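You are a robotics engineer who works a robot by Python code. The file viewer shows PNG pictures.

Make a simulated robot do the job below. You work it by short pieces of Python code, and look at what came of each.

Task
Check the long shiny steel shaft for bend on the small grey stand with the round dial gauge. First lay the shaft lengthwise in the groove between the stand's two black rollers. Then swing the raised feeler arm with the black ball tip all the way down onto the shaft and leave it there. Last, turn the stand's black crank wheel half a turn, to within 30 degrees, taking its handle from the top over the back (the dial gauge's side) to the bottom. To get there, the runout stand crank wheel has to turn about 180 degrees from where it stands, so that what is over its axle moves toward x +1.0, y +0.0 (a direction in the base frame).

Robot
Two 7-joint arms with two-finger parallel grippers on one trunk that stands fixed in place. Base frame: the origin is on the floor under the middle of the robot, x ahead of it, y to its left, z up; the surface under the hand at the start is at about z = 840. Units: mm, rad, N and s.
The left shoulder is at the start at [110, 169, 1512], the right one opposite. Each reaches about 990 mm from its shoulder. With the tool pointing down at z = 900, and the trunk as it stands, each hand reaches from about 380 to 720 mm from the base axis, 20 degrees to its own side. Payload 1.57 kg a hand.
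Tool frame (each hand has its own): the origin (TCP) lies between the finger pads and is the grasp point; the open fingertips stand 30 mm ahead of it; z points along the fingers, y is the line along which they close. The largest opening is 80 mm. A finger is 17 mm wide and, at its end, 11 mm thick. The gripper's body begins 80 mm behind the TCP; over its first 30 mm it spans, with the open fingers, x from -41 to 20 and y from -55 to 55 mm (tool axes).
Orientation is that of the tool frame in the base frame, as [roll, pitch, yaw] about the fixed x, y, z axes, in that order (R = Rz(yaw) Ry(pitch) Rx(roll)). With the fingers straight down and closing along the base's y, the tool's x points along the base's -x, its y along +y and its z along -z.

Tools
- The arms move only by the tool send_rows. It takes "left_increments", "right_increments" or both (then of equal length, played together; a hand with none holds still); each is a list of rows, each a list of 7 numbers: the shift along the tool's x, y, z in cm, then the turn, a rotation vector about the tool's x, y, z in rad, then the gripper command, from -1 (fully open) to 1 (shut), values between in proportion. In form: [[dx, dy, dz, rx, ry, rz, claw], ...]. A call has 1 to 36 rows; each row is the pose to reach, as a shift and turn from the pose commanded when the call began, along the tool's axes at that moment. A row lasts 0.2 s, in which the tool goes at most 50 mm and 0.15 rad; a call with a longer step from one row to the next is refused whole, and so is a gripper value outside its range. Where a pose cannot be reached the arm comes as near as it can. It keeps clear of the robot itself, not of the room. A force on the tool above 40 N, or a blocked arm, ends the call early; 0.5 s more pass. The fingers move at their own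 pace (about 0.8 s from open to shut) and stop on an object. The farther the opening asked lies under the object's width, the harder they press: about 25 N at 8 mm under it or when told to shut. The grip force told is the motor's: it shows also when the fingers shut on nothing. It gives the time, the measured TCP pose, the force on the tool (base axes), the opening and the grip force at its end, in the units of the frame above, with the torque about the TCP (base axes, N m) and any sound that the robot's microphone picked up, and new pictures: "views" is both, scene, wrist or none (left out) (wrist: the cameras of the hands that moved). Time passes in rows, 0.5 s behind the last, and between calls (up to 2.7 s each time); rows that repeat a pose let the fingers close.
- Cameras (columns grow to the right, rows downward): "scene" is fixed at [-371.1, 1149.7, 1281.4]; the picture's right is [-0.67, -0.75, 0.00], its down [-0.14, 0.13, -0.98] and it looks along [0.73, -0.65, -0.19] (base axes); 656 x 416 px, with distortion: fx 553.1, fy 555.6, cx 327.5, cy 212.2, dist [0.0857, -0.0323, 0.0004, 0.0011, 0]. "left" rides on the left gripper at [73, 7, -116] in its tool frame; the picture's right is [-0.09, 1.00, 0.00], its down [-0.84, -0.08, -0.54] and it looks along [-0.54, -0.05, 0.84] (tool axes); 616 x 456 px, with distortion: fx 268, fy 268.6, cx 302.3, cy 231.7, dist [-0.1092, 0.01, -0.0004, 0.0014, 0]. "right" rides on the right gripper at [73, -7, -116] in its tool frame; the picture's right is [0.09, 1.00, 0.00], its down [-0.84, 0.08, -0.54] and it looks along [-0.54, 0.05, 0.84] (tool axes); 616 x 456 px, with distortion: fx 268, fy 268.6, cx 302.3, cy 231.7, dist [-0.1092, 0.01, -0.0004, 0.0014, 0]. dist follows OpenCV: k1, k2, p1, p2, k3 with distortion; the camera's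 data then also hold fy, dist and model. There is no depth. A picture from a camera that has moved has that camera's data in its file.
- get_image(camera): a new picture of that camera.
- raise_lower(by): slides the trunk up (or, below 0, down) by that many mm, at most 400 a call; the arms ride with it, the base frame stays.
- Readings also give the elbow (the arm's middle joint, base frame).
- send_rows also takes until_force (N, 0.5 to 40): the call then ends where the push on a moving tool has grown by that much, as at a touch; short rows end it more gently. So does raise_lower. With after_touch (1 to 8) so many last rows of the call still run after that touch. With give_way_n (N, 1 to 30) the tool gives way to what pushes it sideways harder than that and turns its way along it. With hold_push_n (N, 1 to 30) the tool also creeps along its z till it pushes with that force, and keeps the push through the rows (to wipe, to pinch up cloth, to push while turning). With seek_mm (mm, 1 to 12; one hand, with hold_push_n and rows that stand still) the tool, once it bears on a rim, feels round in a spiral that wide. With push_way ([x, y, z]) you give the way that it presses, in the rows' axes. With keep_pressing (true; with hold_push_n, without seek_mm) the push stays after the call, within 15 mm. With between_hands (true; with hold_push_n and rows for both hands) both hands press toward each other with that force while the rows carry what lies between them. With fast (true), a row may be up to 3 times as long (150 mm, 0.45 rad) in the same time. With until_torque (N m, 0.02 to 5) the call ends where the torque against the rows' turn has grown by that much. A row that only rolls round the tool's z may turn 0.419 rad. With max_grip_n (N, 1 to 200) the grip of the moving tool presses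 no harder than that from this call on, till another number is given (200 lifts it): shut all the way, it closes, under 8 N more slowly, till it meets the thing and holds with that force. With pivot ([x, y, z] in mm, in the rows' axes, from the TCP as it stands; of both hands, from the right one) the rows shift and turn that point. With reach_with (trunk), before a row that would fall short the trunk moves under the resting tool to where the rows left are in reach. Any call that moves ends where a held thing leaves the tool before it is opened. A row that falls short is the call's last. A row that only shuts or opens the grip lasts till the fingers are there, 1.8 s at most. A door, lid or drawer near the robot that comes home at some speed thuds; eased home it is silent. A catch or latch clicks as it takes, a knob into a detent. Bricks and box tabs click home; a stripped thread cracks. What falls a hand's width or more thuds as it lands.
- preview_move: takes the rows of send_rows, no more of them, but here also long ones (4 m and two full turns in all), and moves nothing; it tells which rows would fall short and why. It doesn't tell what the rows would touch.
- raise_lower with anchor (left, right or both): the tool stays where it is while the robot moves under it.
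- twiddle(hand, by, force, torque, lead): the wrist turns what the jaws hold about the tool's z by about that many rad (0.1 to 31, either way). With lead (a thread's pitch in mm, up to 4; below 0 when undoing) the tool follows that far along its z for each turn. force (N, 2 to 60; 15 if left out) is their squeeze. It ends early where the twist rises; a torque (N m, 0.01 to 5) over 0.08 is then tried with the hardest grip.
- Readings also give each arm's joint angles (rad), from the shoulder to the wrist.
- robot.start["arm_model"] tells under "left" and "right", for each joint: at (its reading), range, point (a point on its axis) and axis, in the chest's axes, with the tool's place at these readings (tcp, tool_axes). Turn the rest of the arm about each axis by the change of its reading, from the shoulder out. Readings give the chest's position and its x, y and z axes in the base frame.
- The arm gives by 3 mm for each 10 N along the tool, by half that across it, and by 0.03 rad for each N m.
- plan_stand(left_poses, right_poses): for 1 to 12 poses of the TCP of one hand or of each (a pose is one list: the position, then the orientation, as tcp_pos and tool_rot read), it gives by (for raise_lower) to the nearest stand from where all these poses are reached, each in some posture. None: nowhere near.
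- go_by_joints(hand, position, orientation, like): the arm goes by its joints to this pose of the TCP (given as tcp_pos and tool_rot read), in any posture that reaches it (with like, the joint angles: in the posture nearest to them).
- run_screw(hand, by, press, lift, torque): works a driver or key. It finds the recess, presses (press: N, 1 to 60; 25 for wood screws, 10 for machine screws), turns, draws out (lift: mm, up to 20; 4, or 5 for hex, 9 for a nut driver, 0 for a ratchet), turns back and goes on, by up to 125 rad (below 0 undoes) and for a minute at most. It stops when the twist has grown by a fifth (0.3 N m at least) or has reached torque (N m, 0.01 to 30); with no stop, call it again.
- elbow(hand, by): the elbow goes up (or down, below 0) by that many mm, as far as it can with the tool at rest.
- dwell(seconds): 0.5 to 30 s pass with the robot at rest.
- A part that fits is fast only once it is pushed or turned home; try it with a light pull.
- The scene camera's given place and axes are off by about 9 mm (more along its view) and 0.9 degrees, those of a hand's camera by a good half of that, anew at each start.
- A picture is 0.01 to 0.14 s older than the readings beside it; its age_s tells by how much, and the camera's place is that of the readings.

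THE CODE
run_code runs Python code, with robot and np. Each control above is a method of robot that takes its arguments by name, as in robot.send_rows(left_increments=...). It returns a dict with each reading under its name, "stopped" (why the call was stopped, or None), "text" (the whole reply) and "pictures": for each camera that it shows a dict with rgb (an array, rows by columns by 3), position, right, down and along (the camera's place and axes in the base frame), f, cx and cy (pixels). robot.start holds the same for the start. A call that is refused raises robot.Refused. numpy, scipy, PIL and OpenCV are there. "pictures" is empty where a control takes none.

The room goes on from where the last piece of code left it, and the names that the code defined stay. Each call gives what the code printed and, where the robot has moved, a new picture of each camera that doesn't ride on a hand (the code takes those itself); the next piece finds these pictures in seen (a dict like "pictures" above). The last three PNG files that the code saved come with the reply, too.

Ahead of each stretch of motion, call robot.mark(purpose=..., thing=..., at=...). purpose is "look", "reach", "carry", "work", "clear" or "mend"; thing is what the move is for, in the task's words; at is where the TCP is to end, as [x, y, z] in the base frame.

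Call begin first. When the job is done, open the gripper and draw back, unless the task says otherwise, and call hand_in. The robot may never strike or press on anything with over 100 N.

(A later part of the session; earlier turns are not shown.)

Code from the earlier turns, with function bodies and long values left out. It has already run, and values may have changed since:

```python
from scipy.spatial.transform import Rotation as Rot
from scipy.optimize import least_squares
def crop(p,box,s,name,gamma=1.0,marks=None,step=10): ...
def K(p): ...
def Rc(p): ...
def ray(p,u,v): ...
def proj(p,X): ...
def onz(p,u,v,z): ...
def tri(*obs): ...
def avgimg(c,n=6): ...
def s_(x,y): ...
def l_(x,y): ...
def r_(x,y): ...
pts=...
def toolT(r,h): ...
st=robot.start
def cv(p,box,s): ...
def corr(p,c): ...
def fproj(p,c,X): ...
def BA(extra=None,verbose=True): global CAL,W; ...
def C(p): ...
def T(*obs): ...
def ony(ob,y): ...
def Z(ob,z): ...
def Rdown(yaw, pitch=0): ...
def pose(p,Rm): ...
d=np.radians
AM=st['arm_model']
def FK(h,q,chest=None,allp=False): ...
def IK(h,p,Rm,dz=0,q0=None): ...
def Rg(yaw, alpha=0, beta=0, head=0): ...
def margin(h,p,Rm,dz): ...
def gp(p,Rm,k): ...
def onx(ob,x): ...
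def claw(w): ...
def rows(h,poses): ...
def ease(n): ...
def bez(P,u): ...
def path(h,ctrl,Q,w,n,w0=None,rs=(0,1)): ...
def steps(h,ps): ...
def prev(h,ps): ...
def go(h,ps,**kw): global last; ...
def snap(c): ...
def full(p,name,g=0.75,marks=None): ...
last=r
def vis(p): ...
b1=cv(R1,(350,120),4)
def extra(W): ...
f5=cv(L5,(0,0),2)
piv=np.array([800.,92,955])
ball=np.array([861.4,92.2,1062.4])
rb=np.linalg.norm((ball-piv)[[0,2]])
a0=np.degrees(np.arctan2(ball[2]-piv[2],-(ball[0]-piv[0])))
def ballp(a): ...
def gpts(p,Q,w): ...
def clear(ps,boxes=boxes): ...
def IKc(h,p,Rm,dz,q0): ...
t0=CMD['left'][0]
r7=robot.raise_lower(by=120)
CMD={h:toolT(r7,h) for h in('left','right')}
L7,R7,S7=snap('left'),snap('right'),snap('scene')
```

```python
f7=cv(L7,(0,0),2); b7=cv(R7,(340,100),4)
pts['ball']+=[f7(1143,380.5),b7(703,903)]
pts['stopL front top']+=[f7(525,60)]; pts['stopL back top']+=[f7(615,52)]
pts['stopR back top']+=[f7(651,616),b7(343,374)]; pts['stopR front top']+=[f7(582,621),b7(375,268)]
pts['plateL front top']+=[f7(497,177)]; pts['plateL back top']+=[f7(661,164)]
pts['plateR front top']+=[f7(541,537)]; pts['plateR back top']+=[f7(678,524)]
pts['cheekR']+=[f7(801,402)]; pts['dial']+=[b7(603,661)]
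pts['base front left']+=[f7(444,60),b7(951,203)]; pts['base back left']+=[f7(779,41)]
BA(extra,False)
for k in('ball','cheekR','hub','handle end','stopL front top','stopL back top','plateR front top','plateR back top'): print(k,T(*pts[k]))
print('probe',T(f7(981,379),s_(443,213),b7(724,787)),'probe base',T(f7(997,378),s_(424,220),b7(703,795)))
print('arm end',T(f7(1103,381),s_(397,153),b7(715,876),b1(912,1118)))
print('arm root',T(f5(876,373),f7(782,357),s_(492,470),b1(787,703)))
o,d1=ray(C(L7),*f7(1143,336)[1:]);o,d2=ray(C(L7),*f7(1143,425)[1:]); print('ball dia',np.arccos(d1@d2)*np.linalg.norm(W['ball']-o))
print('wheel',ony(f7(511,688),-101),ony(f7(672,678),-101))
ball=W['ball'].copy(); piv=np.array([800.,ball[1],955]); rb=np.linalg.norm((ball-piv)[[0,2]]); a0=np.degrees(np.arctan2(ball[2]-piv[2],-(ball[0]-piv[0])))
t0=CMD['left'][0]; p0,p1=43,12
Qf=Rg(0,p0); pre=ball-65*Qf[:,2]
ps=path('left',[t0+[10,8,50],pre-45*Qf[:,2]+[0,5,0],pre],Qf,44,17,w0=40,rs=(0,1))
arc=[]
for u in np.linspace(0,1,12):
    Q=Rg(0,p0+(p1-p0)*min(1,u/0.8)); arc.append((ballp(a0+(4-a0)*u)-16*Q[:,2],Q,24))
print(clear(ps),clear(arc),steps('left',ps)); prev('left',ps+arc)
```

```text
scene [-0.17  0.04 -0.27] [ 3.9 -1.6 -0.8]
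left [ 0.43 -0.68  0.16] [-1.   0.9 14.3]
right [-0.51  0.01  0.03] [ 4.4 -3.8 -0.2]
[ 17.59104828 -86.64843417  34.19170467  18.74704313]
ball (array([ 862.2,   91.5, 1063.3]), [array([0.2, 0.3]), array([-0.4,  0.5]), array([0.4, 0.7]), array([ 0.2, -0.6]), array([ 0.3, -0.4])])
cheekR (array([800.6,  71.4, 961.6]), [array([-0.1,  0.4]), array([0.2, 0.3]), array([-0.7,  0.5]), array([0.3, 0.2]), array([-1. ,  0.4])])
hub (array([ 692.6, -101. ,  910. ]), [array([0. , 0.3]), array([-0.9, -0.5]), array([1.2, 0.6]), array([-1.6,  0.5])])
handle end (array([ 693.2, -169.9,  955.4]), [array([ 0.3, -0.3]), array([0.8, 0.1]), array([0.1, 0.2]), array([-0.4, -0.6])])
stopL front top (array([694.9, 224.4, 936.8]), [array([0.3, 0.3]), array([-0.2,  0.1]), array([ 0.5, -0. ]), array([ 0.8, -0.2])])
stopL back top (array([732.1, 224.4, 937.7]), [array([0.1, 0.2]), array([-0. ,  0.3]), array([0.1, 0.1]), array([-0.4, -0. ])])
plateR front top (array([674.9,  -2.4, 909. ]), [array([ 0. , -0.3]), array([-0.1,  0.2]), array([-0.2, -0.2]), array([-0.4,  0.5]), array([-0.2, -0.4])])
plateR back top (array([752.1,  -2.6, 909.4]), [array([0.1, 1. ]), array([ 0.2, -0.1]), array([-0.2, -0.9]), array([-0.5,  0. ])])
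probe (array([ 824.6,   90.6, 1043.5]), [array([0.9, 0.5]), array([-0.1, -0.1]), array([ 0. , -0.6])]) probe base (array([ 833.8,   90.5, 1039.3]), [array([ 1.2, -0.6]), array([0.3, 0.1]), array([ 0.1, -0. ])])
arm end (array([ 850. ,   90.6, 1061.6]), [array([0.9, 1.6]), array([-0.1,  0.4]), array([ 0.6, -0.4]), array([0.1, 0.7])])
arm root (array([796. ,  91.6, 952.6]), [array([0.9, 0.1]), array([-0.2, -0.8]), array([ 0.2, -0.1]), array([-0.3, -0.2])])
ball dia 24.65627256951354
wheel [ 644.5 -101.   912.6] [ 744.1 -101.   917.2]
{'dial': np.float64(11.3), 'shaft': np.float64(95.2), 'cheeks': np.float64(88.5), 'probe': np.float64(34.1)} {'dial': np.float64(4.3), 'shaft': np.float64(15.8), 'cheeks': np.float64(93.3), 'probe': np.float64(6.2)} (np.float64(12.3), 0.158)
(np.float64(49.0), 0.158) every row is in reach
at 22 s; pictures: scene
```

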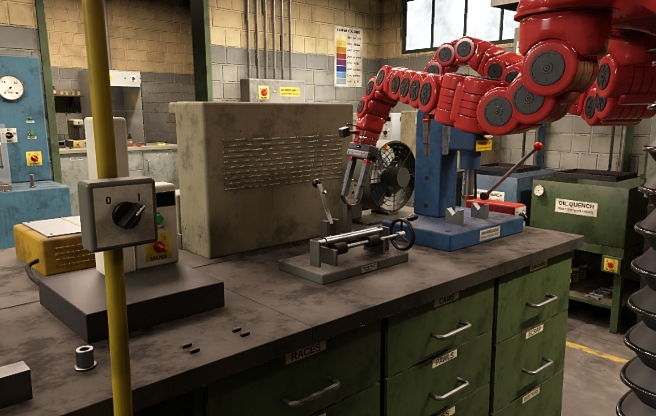

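```python
tg=ball-16*Qf[:,2]+[1.5,0,0]
ps=path('left',[t0+[0,10,70],[735,105,1170],tg-90*Qf[:,2],tg],Qf,44,24,w0=40,rs=(0,0.85))
c=clear(ps); print(c,steps('left',ps))
txt=robot.preview_move(left_increments=rows('left',ps))['text']; print(txt)
if 'every row' in txt and c['dial']>12 and steps('left',ps)[1]<0.15:
    robot.mark(purpose='reach',thing='feeler arm with the black ball tip',at=tg.round().tolist())
    r8=go('left',ps); L8,R8,S8=snap('left'),snap('right'),snap('scene')
    t,Rm=toolT(r8,'left'); print('ball in tool',Rm.T@(ball-t))
    full(L8,'a.png',marks=proj(C(L8),ball)); crop(S8,(270,135,430,295),6,'c.png',0.7)
```

```text
{'dial': np.float64(16.5), 'shaft': np.float64(95.2), 'cheeks': np.float64(88.5), 'probe': np.float64(19.2)} (np.float64(14.1), 0.132)
every row is in reach
time_s: 27.7
left_tcp_pos: [852.6, 91.1, 1075.4]
left_tool_rot: [-3.135, 0.752, -3.139]
left_wrist_force: [-1.0, 0.1, 0.0]
left_wrist_torque: [0.01, -0.01, 0.0]
left_width: 42.8
left_gripper_force: 0.0
left_joint angles: [0.382, 0.422, -0.375, 0.152, -0.408, -0.405, 0.265]
left_elbow: [492.9, 135.5, 1220.2]
right_tcp_pos: [675.2, -231.7, 1169.9]
right_tool_rot: [3.14, -0.003, -3.141]
right_wrist_force: [-0.3, -1.0, 0.2]
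right_wrist_torque: [-0.03, 0.0, 0.01]
right_width: 80.0
right_gripper_force: 0.0
right_joint angles: [0.768, 0.632, -0.412, 0.077, 0.271, -0.695, 0.166]
right_elbow: [478.7, -262.1, 1390.7]
left joints allow a turn about the tool's z of: [3.491, -2.793]
trunk travel left (down, up): [-743.0, 147.0]
chest position: [5.1, -1.3, 1342.5]
chest axes: [[1.0, 0.0, -0.0036], [0.0, 1.0, 0.0004], [0.0036, -0.0004, 1.0]]
err [-0.2 -0.2  0.6] [-0.28 -0.09 -0.11]
ball in tool [ 1.39932922  0.25849714 15.49942658]
at 28 s; pictures: scene, a.png, c.png
```

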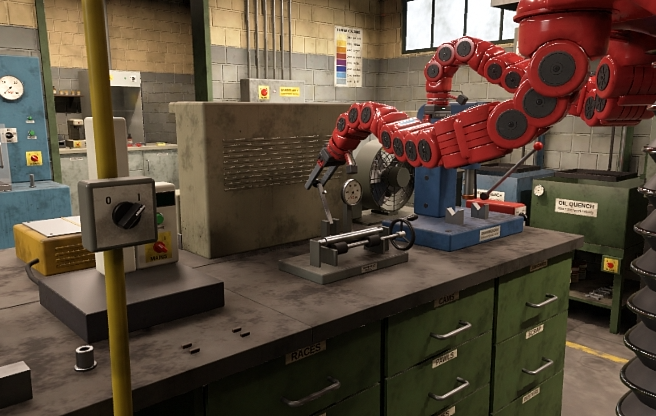

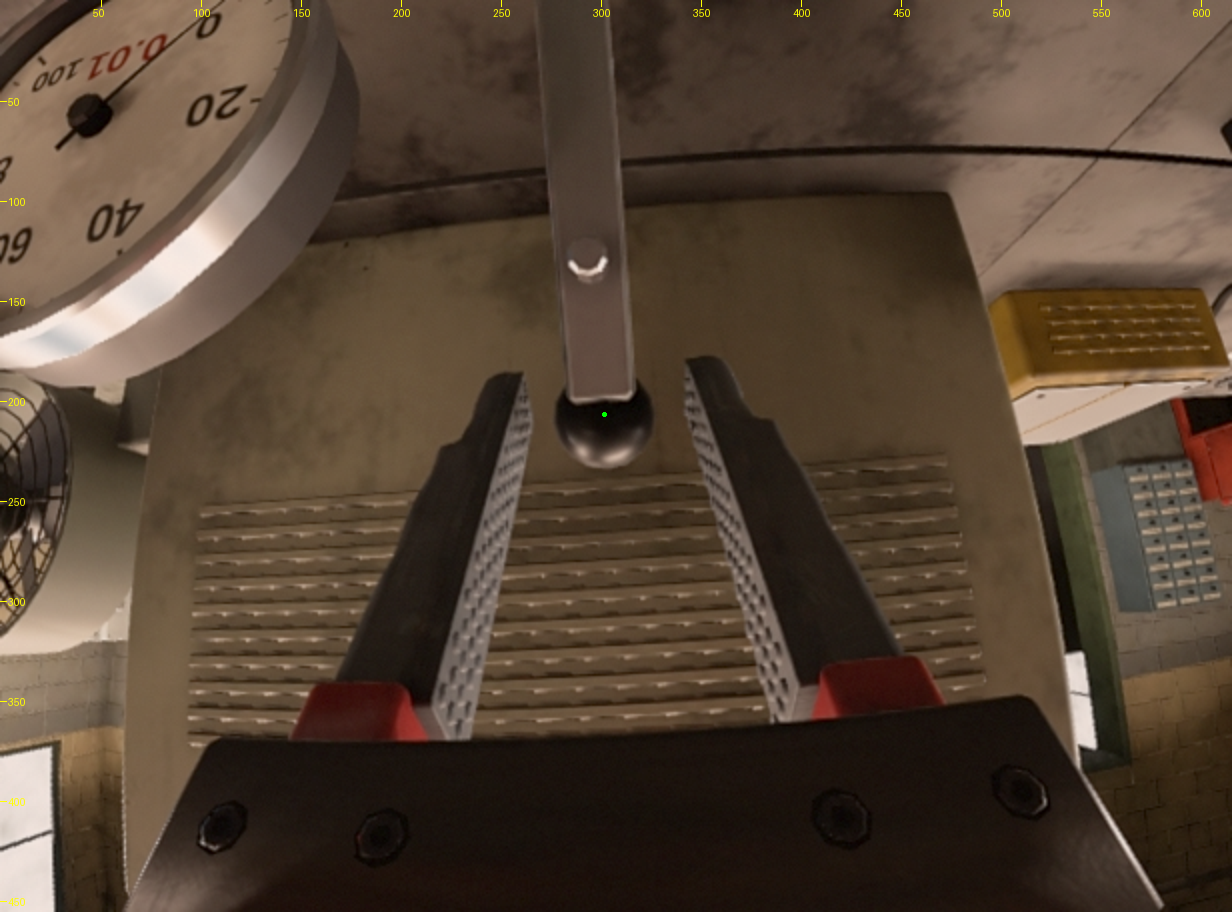

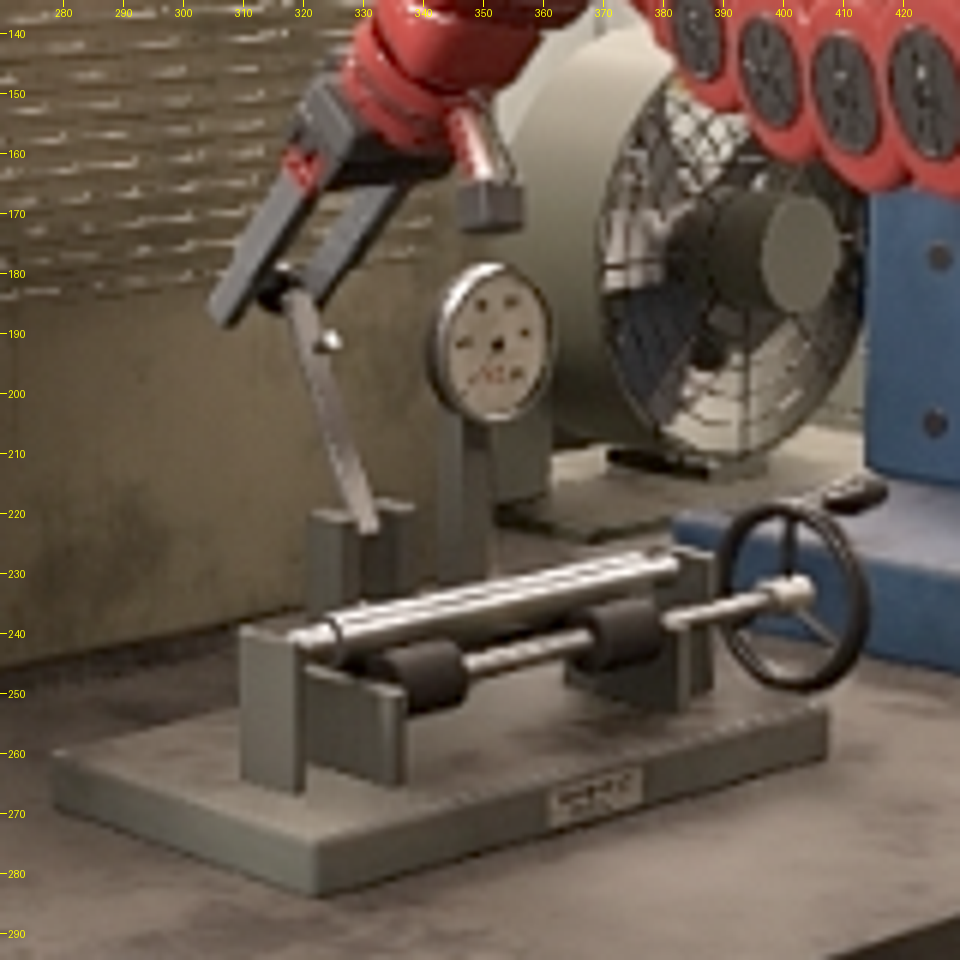

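```python
piv=np.array([800.3,ball[1],950.5]); rb=np.linalg.norm((ball-piv)[[0,2]]); a0=np.degrees(np.arctan2(ball[2]-piv[2],-(ball[0]-piv[0]))); print(rb,a0)
robot.mark(purpose='work',thing='feeler arm with the black ball tip',at=[669,91,979])
r=go('left',[(CMD['left'][0],Qf,0)],max_grip_n=10)
b_t=Qf.T@(ball-CMD['left'][0])
def fpose(a,w=0):
    u=(a0-a)/(a0-6); Q=Rg(0,p0+(p1-p0)*min(1,u/0.8)); return (ballp(a)-Q@b_t,Q,w)
if 20<r['left_width']<27:
    ps=[fpose(a0+(65-a0)*u) for u in ease(12)]
    r9=go('left',ps); L9,S9=snap('left'),snap('scene')
    full(L9,'a.png',marks=proj(C(L9),ballp(65))); crop(S9,(270,135,430,295),6,'c.png',0.7)
```

```text
128.49701484660386 118.7808157899527
time_s: 29.0
left_tcp_pos: [851.9, 91.3, 1074.9]
left_tool_rot: [-3.133, 0.746, -3.14]
left_wrist_force: [0.3, -2.5, -0.3]
left_mean force: [0.04, -0.42, -0.02]
left_wrist_torque: [0.0, 0.01, 0.01]
left_width: 25.6
left_gripper_force: 9.7
left_joint angles: [0.38, 0.426, -0.375, 0.15, -0.403, -0.405, 0.269]
left_elbow: [490.8, 136.0, 1221.6]
right_tcp_pos: [675.0, -232.1, 1170.0]
right_tool_rot: [3.14, -0.003, -3.141]
right_wrist_force: [0.1, 0.7, -1.1]
right_mean force: [-0.01, -0.05, -0.06]
right_wrist_torque: [0.01, -0.02, -0.01]
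right_width: 80.0
right_gripper_force: 0.1
right_joint angles: [0.766, 0.632, -0.412, 0.077, 0.271, -0.695, 0.166]
right_elbow: [478.7, -262.1, 1390.7]
left joints allow a turn about the tool's z of: [3.491, -2.793]
trunk travel left (down, up): [-743.0, 147.0]
chest position: [4.9, -1.5, 1342.5]
chest axes: [[1.0, -0.0001, -0.0034], [0.0001, 1.0, 0.0006], [0.0034, -0.0006, 1.0]]
err [-0.9  0.   0.1] [-0.36  0.26 -0.24]
time_s: 31.8
left_tcp_pos: [739.5, 91.1, 1081.5]
left_tool_rot: [-3.138, 0.431, 3.139]
left_wrist_force: [-0.7, -1.4, -0.3]
left_wrist_torque: [-0.04, 0.0, -0.03]
left_width: 25.6
left_gripper_force: 9.6
left_joint angles: [0.473, 0.365, -0.529, 0.264, -0.616, -0.621, 0.108]
left_elbow: [456.6, 115.0, 1226.2]
right_tcp_pos: [675.2, -232.1, 1169.9]
right_tool_rot: [3.14, -0.003, -3.141]
right_wrist_force: [-0.2, 0.8, 0.6]
right_wrist_torque: [-0.02, -0.03, 0.0]
right_width: 80.0
right_gripper_force: 0.1
right_joint angles: [0.766, 0.632, -0.41, 0.075, 0.271, -0.693, 0.164]
right_elbow: [479.7, -262.5, 1388.3]
left joints allow a turn about the tool's z of: [3.316, -2.967]
trunk travel left (down, up): [-743.0, 147.0]
chest position: [4.9, -1.7, 1342.7]
chest axes: [[1.0, 0.0, -0.0034], [0.0, 1.0, 0.0007], [0.0034, -0.0007, 1.0]]
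err [-1.3 -0.2  0.5] [-0.19 -0.17 -0.23]
at 32 s; pictures: scene, a.png, c.png
```

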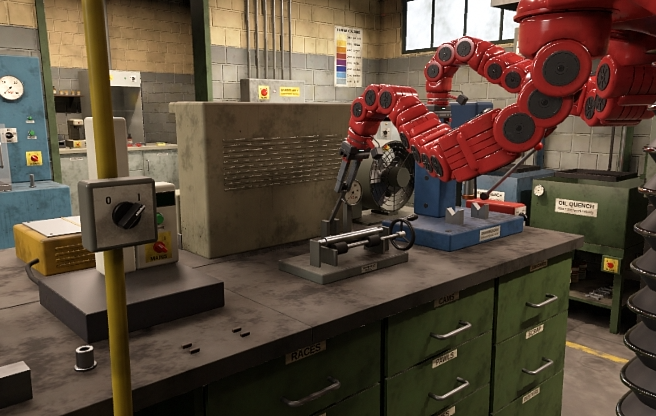

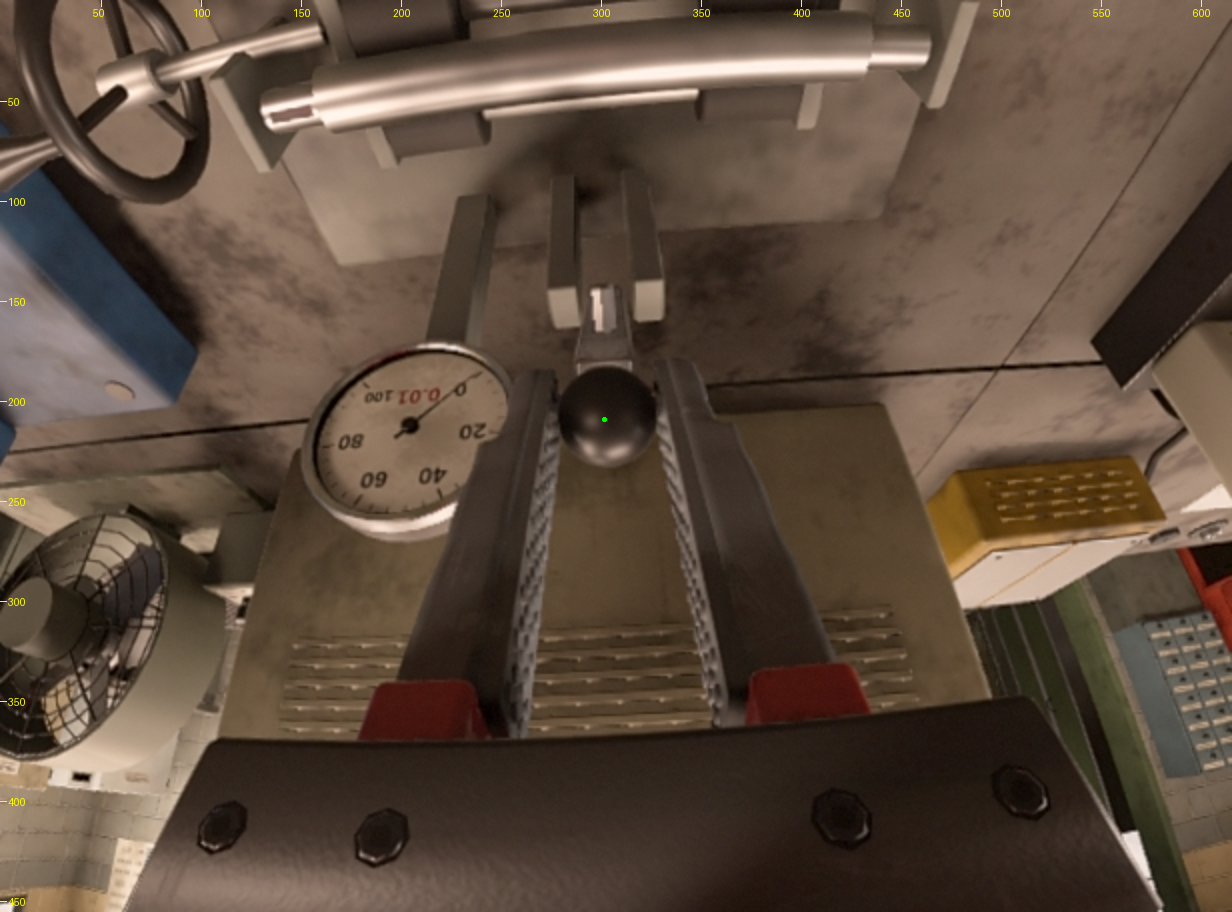

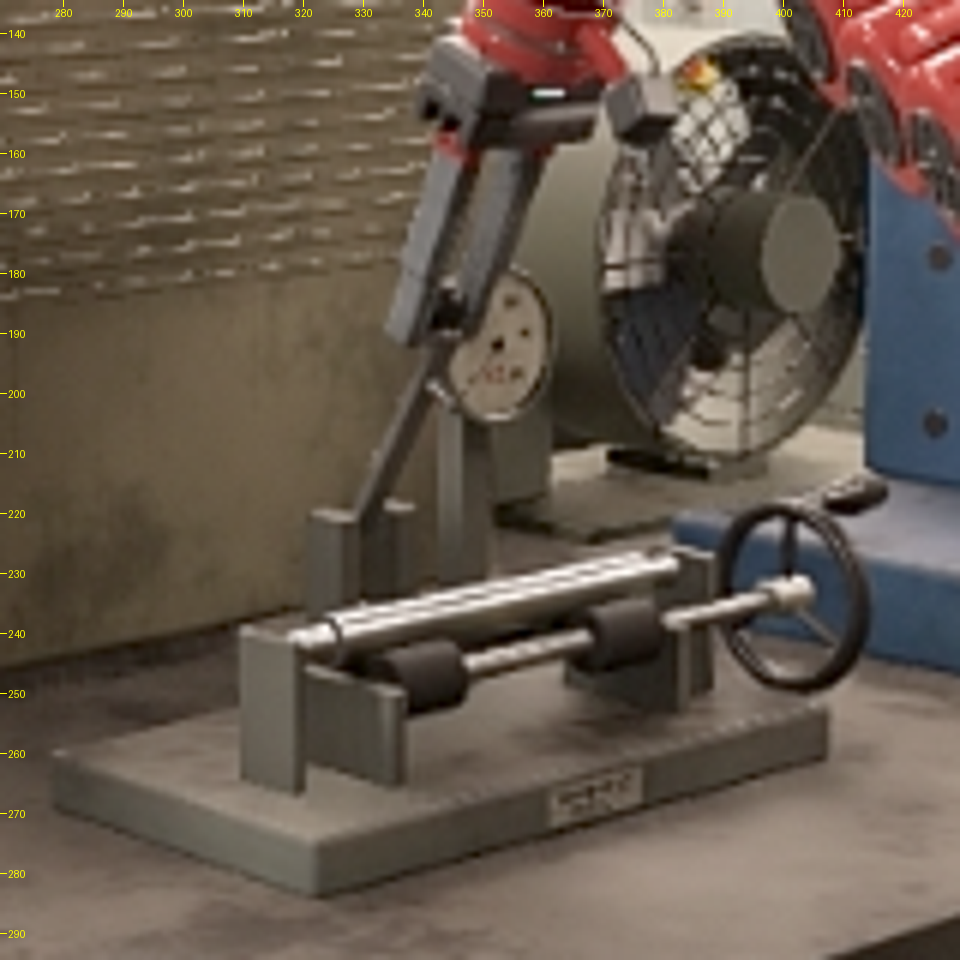

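```python
ps=[fpose(65+(13-65)*u) for u in ease(11)]
r=go('left',ps)
if r['stopped'] is None and np.linalg.norm(r['left_wrist_force'])<8:
    ps=[fpose(a) for a in np.arange(11.5,-1.1,-1.5)]
    r10=go('left',ps,until_force=4)
L10,R10,S10=snap('left'),snap('right'),snap('scene')
t,Rm=toolT(last,'left'); bb=t+Rm@b_t; print(bb,np.degrees(np.arctan2(bb[2]-piv[2],piv[0]-bb[0])))
full(L10,'a.png'); crop(R10,(400,130,616,320),5,'b.png',0.7); crop(S10,(300,190,400,270),12,'c.png',0.7)
```

```text
time_s: 34.4
left_tcp_pos: [675.7, 89.7, 997.9]
left_tool_rot: [-3.14, 0.213, 3.138]
left_wrist_force: [6.7, 1.5, -2.3]
left_wrist_torque: [0.01, -0.09, 0.0]
left_width: 25.6
left_gripper_force: 9.4
left_joint angles: [0.463, 0.291, -0.56, 0.283, -0.787, -0.656, 0.017]
left_elbow: [429.6, 92.6, 1185.3]
right_tcp_pos: [675.5, -231.5, 1171.1]
right_tool_rot: [3.14, -0.003, -3.141]
right_wrist_force: [0.1, 0.0, -0.1]
right_wrist_torque: [-0.03, 0.02, -0.02]
right_width: 80.0
right_gripper_force: 0.1
right_joint angles: [0.77, 0.63, -0.412, 0.077, 0.271, -0.695, 0.166]
right_elbow: [484.5, -261.7, 1388.0]
left joints allow a turn about the tool's z of: [3.142, -2.967]
trunk travel left (down, up): [-743.0, 147.0]
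chest position: [7.0, -1.0, 1341.8]
chest axes: [[1.0, 0.0, -0.0046], [0.0, 1.0, 0.0004], [0.0046, -0.0004, 1.0]]
err [ 2.6 -1.6  3.6] [-0.09 -0.2  -0.22]
time_s: 36.0
left_tcp_pos: [672.1, 90.5, 987.0]
left_tool_rot: [3.141, 0.211, 3.138]
left_wrist_force: [1.7, -0.4, -1.5]
left_wrist_torque: [0.01, -0.03, -0.04]
left_width: 25.6
left_gripper_force: 9.9
left_joint angles: [0.456, 0.281, -0.557, 0.286, -0.803, -0.649, 0.005]
left_elbow: [427.5, 91.5, 1179.5]
right_tcp_pos: [674.4, -231.9, 1170.1]
right_tool_rot: [3.14, -0.003, -3.141]
right_wrist_force: [0.3, 0.8, 0.5]
right_wrist_torque: [0.03, -0.05, 0.01]
right_width: 80.0
right_gripper_force: 0.0
right_joint angles: [0.768, 0.632, -0.412, 0.077, 0.271, -0.695, 0.166]
right_elbow: [484.5, -261.7, 1388.0]
left joints allow a turn about the tool's z of: [2.967, -2.967]
trunk travel left (down, up): [-742.0, 148.0]
chest position: [4.6, -1.1, 1342.1]
chest axes: [[1.0, 0.0, -0.0036], [0.0, 1.0, 0.0005], [0.0036, -0.0005, 1.0]]
stopped in row 6 (left hand): the force on the tool changed by as much as was asked; the commanded pose now lies on the row's line, as far along as the tool got
err [ 2.3 -0.8 22.7] [ 0.03 -0.09 -0.2 ]
[674.16406829  90.50146072 972.12540089] 9.728504471136743
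at 36 s; pictures: scene, a.png, b.png, c.png
```

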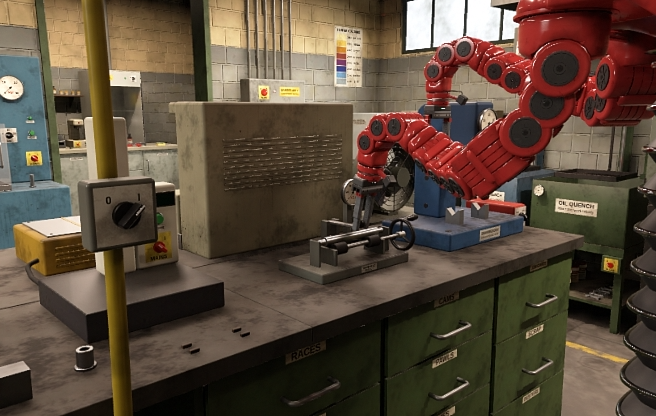

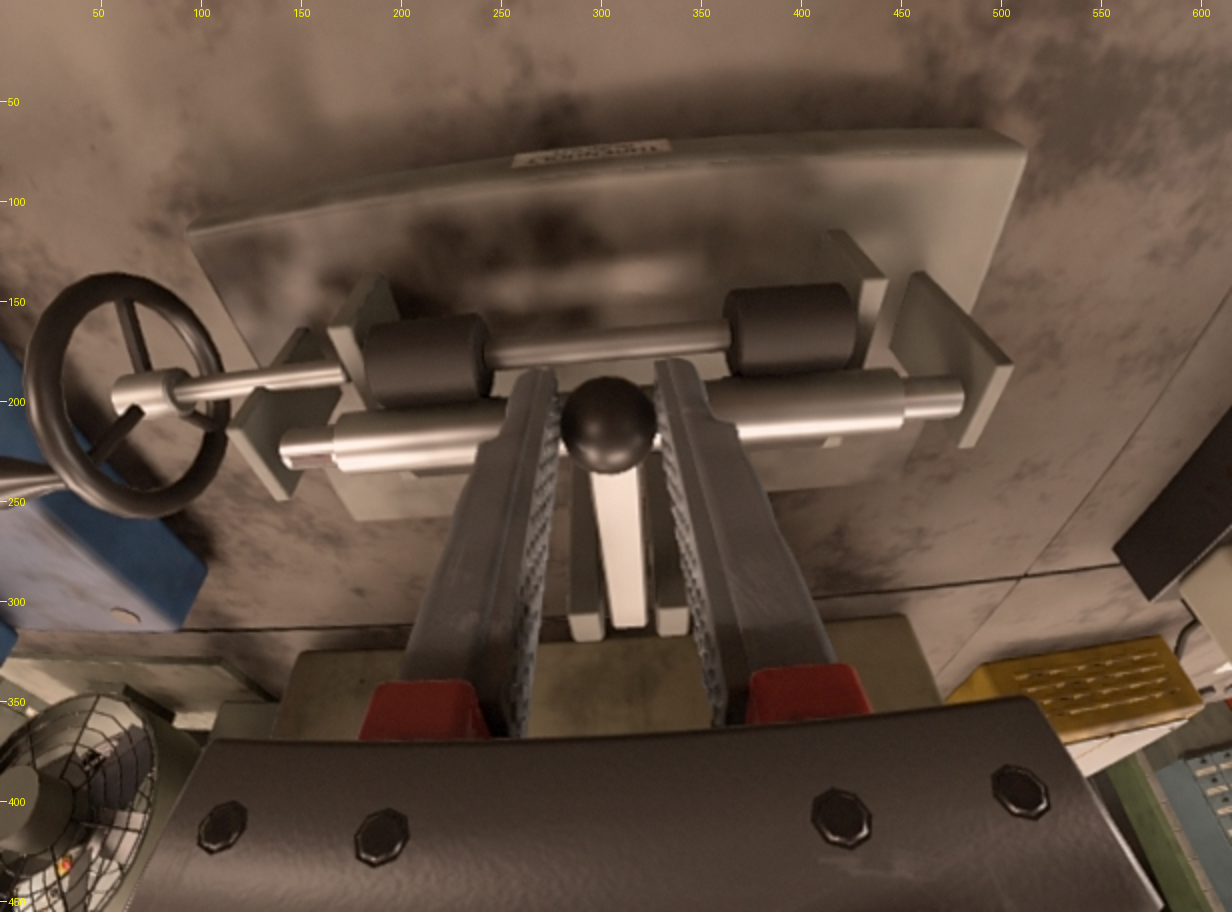

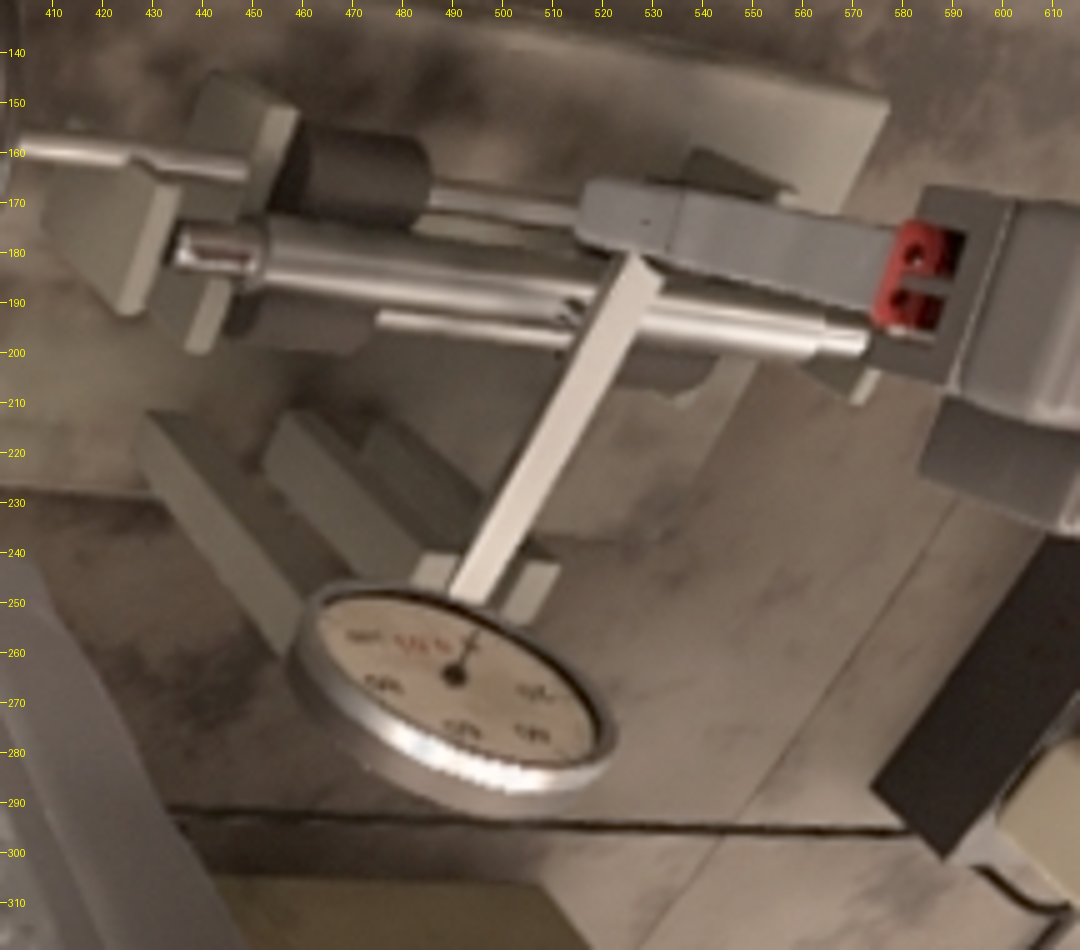

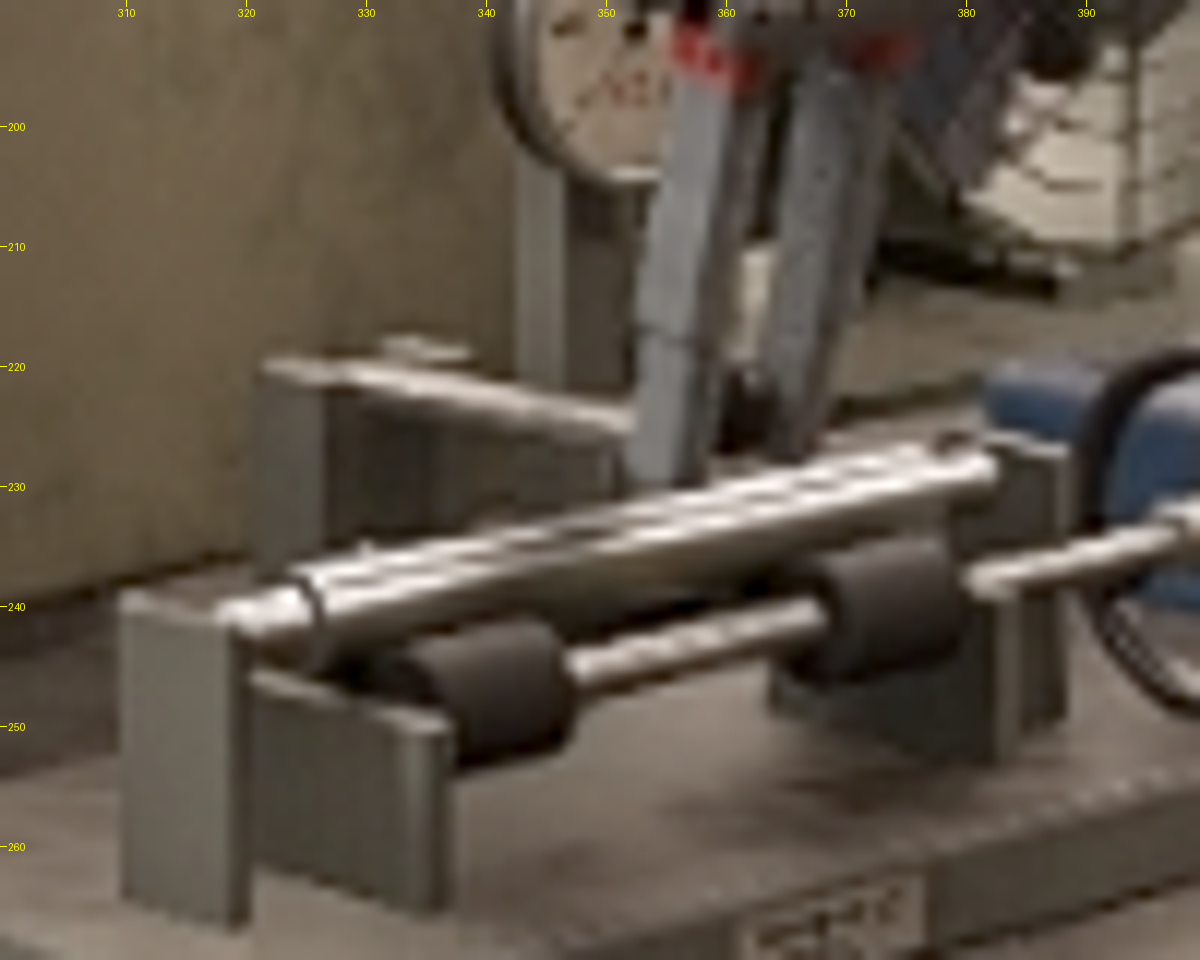

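```python
f10=cv(L10,(0,0),2); b10=cv(R10,(400,130),5); s10=cv(S10,(300,190),12)
o,dd=ray(C(L10),*f10(608,425)[1:])
ks=np.arange(100,170,.1); X=o+ks[:,None]*dd; i=np.argmin(abs(np.linalg.norm((X-piv)[:,[0,2]],axis=1)-rb)); print(X[i],ks[i])
o,d1=ray(C(L10),*f10(608,376)[1:]);o,d2=ray(C(L10),*f10(608,474)[1:]); 
f8=cv(L8,(0,0),2); o8,e1=ray(C(L8),*f8(555,419)[1:]);o8,e2=ray(C(L8),*f8(654,419)[1:]); dia=np.arccos(e1@e2)*np.linalg.norm(ball-o8); print(dia,o+dd*dia/np.arccos(d1@d2))
print('arm root top',ony(f10(629,627),91.3),Z(f10(629,627),956))
for a in (9.7,8,6,4):
    Rr=Rot.from_euler('y',-d(a0-a)).as_matrix(); pr=piv+Rr@(np.array([824.6,91,1043.5])-piv); print(a,pr.round(1),proj(C(R10),pr).round(1),proj(C(S10),pr).round(1))
print('shaft top',proj(C(R10),[713.4,91,942]).round(1))
Ra=avgimg('right',6); Sa=avgimg('scene',6)
crop(Ra,(495,172,545,212),20,'b.png',0.8,step=5); crop(Sa,(330,210,380,245),20,'c.png',0.5,step=5)
```

```text
[673.94837952  91.93151383 973.67836628] 132.39999999999816
25.093297534570876 [677.83546525  91.75446018 969.21854377]
arm root top [800.3  91.3 961.9] [811.5  91.1 956. ]
9.7 [704.5  91.  943.1] [[516.6 185.7]] [[353.4 231.5]]
8 [704.7  91.  940.2] [[515.3 185.1]] [[353.3 232.5]]
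6 [705.1  91.  936.9] [[513.8 184.5]] [[353.2 233.6]]
4 [705.7  91.  933.6] [[512.2 184. ]] [[353.1 234.7]]
shaft top [[513.5 191. ]]
at 36 s; pictures: b.png, c.png
```

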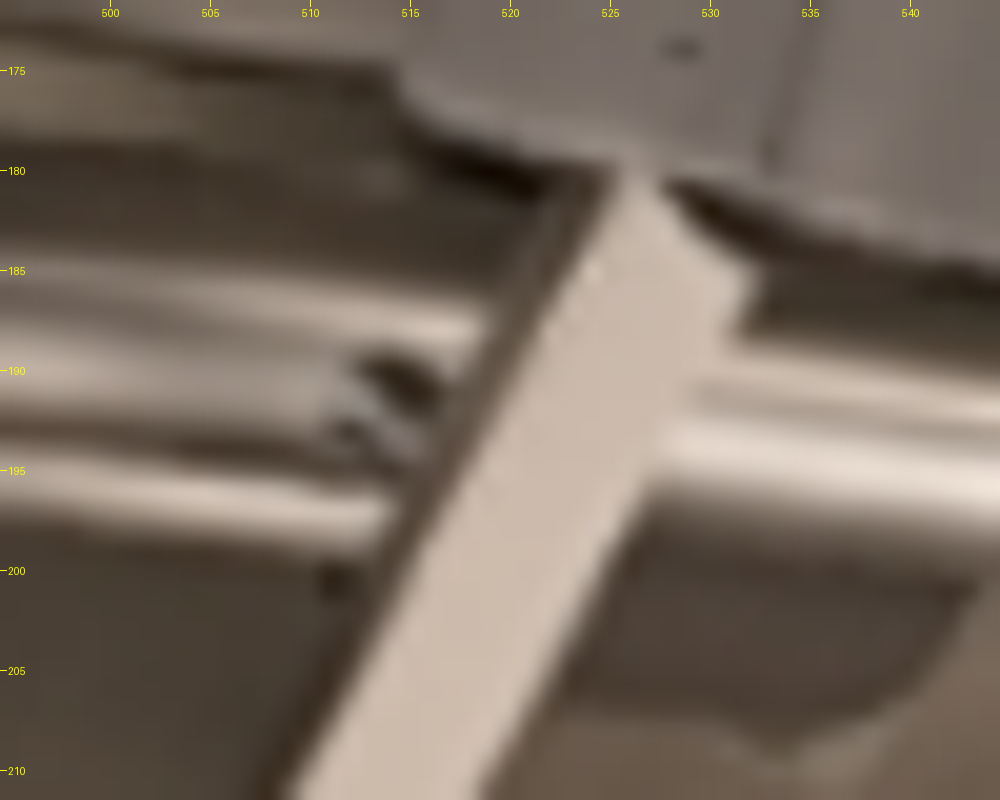

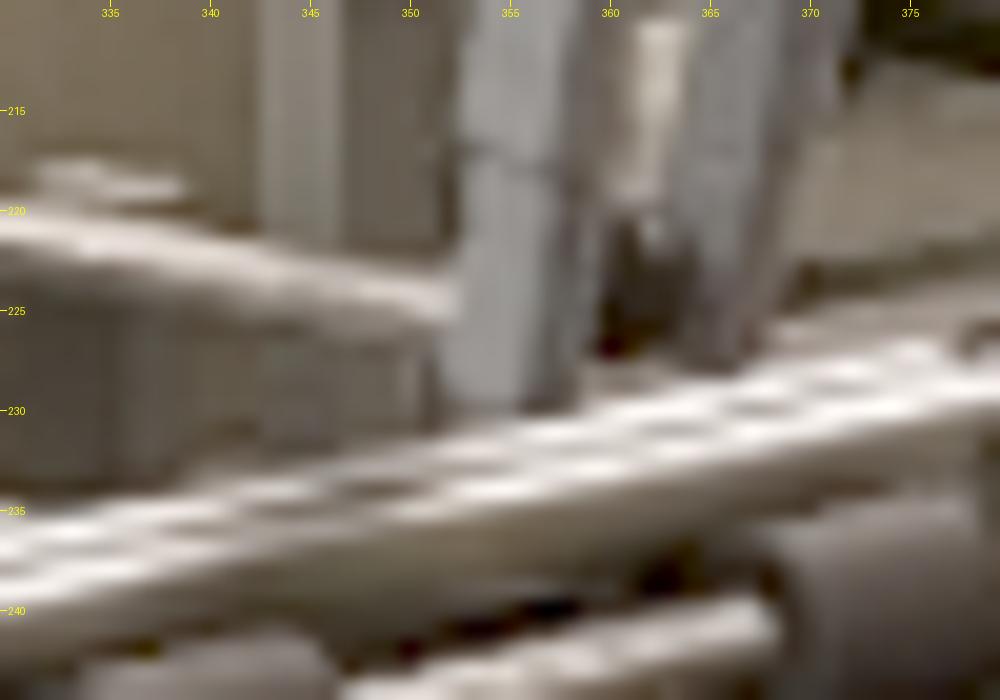

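```python
t0,Q0=CMD['left']
r=go('left',[(t0+[0.3,0,-1.2],Q0,0),(t0+[0.5,0,-2.5],Q0,0)])
Lx=snap('left'); t,Rm=toolT(r,'left'); print(t-t0)
Ra=avgimg('right',4); crop(Ra,(495,172,545,212),20,'b.png',0.8,step=5)
```

```text
time_s: 36.7
left_tcp_pos: [671.7, 89.8, 985.0]
left_tool_rot: [-3.14, 0.213, 3.138]
left_wrist_force: [4.1, -0.9, 0.0]
left_wrist_torque: [-0.04, -0.07, 0.0]
left_width: 25.6
left_gripper_force: 9.6
left_joint angles: [0.456, 0.278, -0.557, 0.286, -0.806, -0.648, 0.002]
left_elbow: [425.8, 93.4, 1175.4]
right_tcp_pos: [674.6, -232.0, 1170.1]
right_tool_rot: [3.14, -0.003, -3.141]
right_wrist_force: [0.4, 1.3, -0.7]
right_wrist_torque: [-0.02, 0.0, -0.02]
right_width: 80.0
right_gripper_force: 0.0
right_joint angles: [0.766, 0.632, -0.41, 0.077, 0.271, -0.693, 0.164]
right_elbow: [480.7, -263.2, 1389.1]
left joints allow a turn about the tool's z of: [2.967, -2.967]
trunk travel left (down, up): [-742.0, 148.0]
chest position: [4.6, -1.1, 1342.1]
chest axes: [[1.0, 0.0, -0.0036], [0.0, 1.0, 0.0005], [0.0036, -0.0005, 1.0]]
err [-0.9 -0.7  0.5] [-0.12 -0.11 -0.03]
[-0.4 -0.7 -2. ]
at 37 s; pictures: scene, b.png
```

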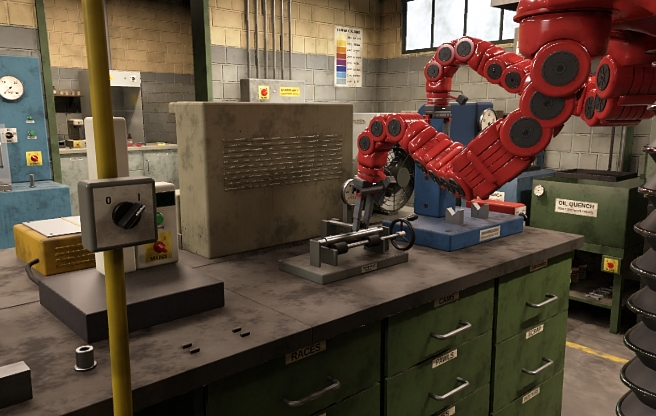

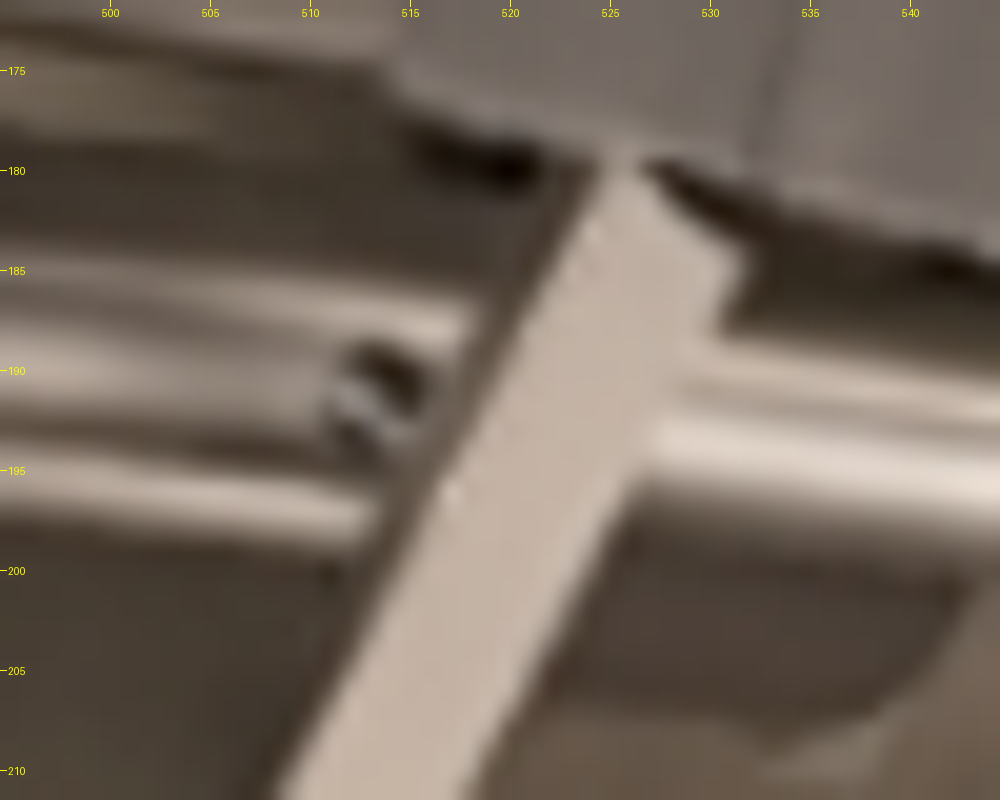

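```python
t0,Q0=CMD['left']
r=go('left',[(t0+[0.5,0,-1.2],Q0,0)]+[(t0+[0.9,0,-2.0],Q0,0)]*3,hold_push_n=4)
t,Rm=toolT(r,'left'); print(t-t0); CMD['left']=(t,Rm)
Ra=avgimg('right',4); crop(Ra,(495,172,545,212),20,'b.png',0.8,step=5)
L11=snap('left'); full(L11,'a.png')
```

```text
time_s: 37.7
left_tcp_pos: [671.7, 89.9, 985.0]
left_tool_rot: [-3.14, 0.213, 3.138]
left_wrist_force: [2.8, -0.4, 2.0]
left_mean force: [2.84, 0.23, 2.22]
left_wrist_torque: [0.09, -0.04, 0.03]
left_width: 25.6
left_gripper_force: 10.0
left_joint angles: [0.454, 0.278, -0.557, 0.288, -0.806, -0.648, 0.0]
left_elbow: [427.1, 93.8, 1175.9]
right_tcp_pos: [674.7, -232.1, 1169.9]
right_tool_rot: [3.14, -0.003, -3.141]
right_wrist_force: [1.1, -0.6, -1.0]
right_mean force: [0.04, -0.08, -0.31]
right_wrist_torque: [0.02, 0.0, -0.02]
right_width: 80.0
right_gripper_force: 0.0
right_joint angles: [0.766, 0.632, -0.412, 0.077, 0.271, -0.693, 0.164]
right_elbow: [480.6, -261.4, 1388.0]
left joints allow a turn about the tool's z of: [2.967, -2.967]
trunk travel left (down, up): [-742.0, 148.0]
chest position: [4.7, -1.2, 1342.1]
chest axes: [[1.0, 0.0, -0.0036], [0.0, 1.0, 0.0006], [0.0036, -0.0006, 1.0]]
err [-1.8 -0.6  2.5] [-0.12 -0.11 -0.03]
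[-0.9 -0.6  0.5]
at 38 s; pictures: scene, b.png, a.png
```

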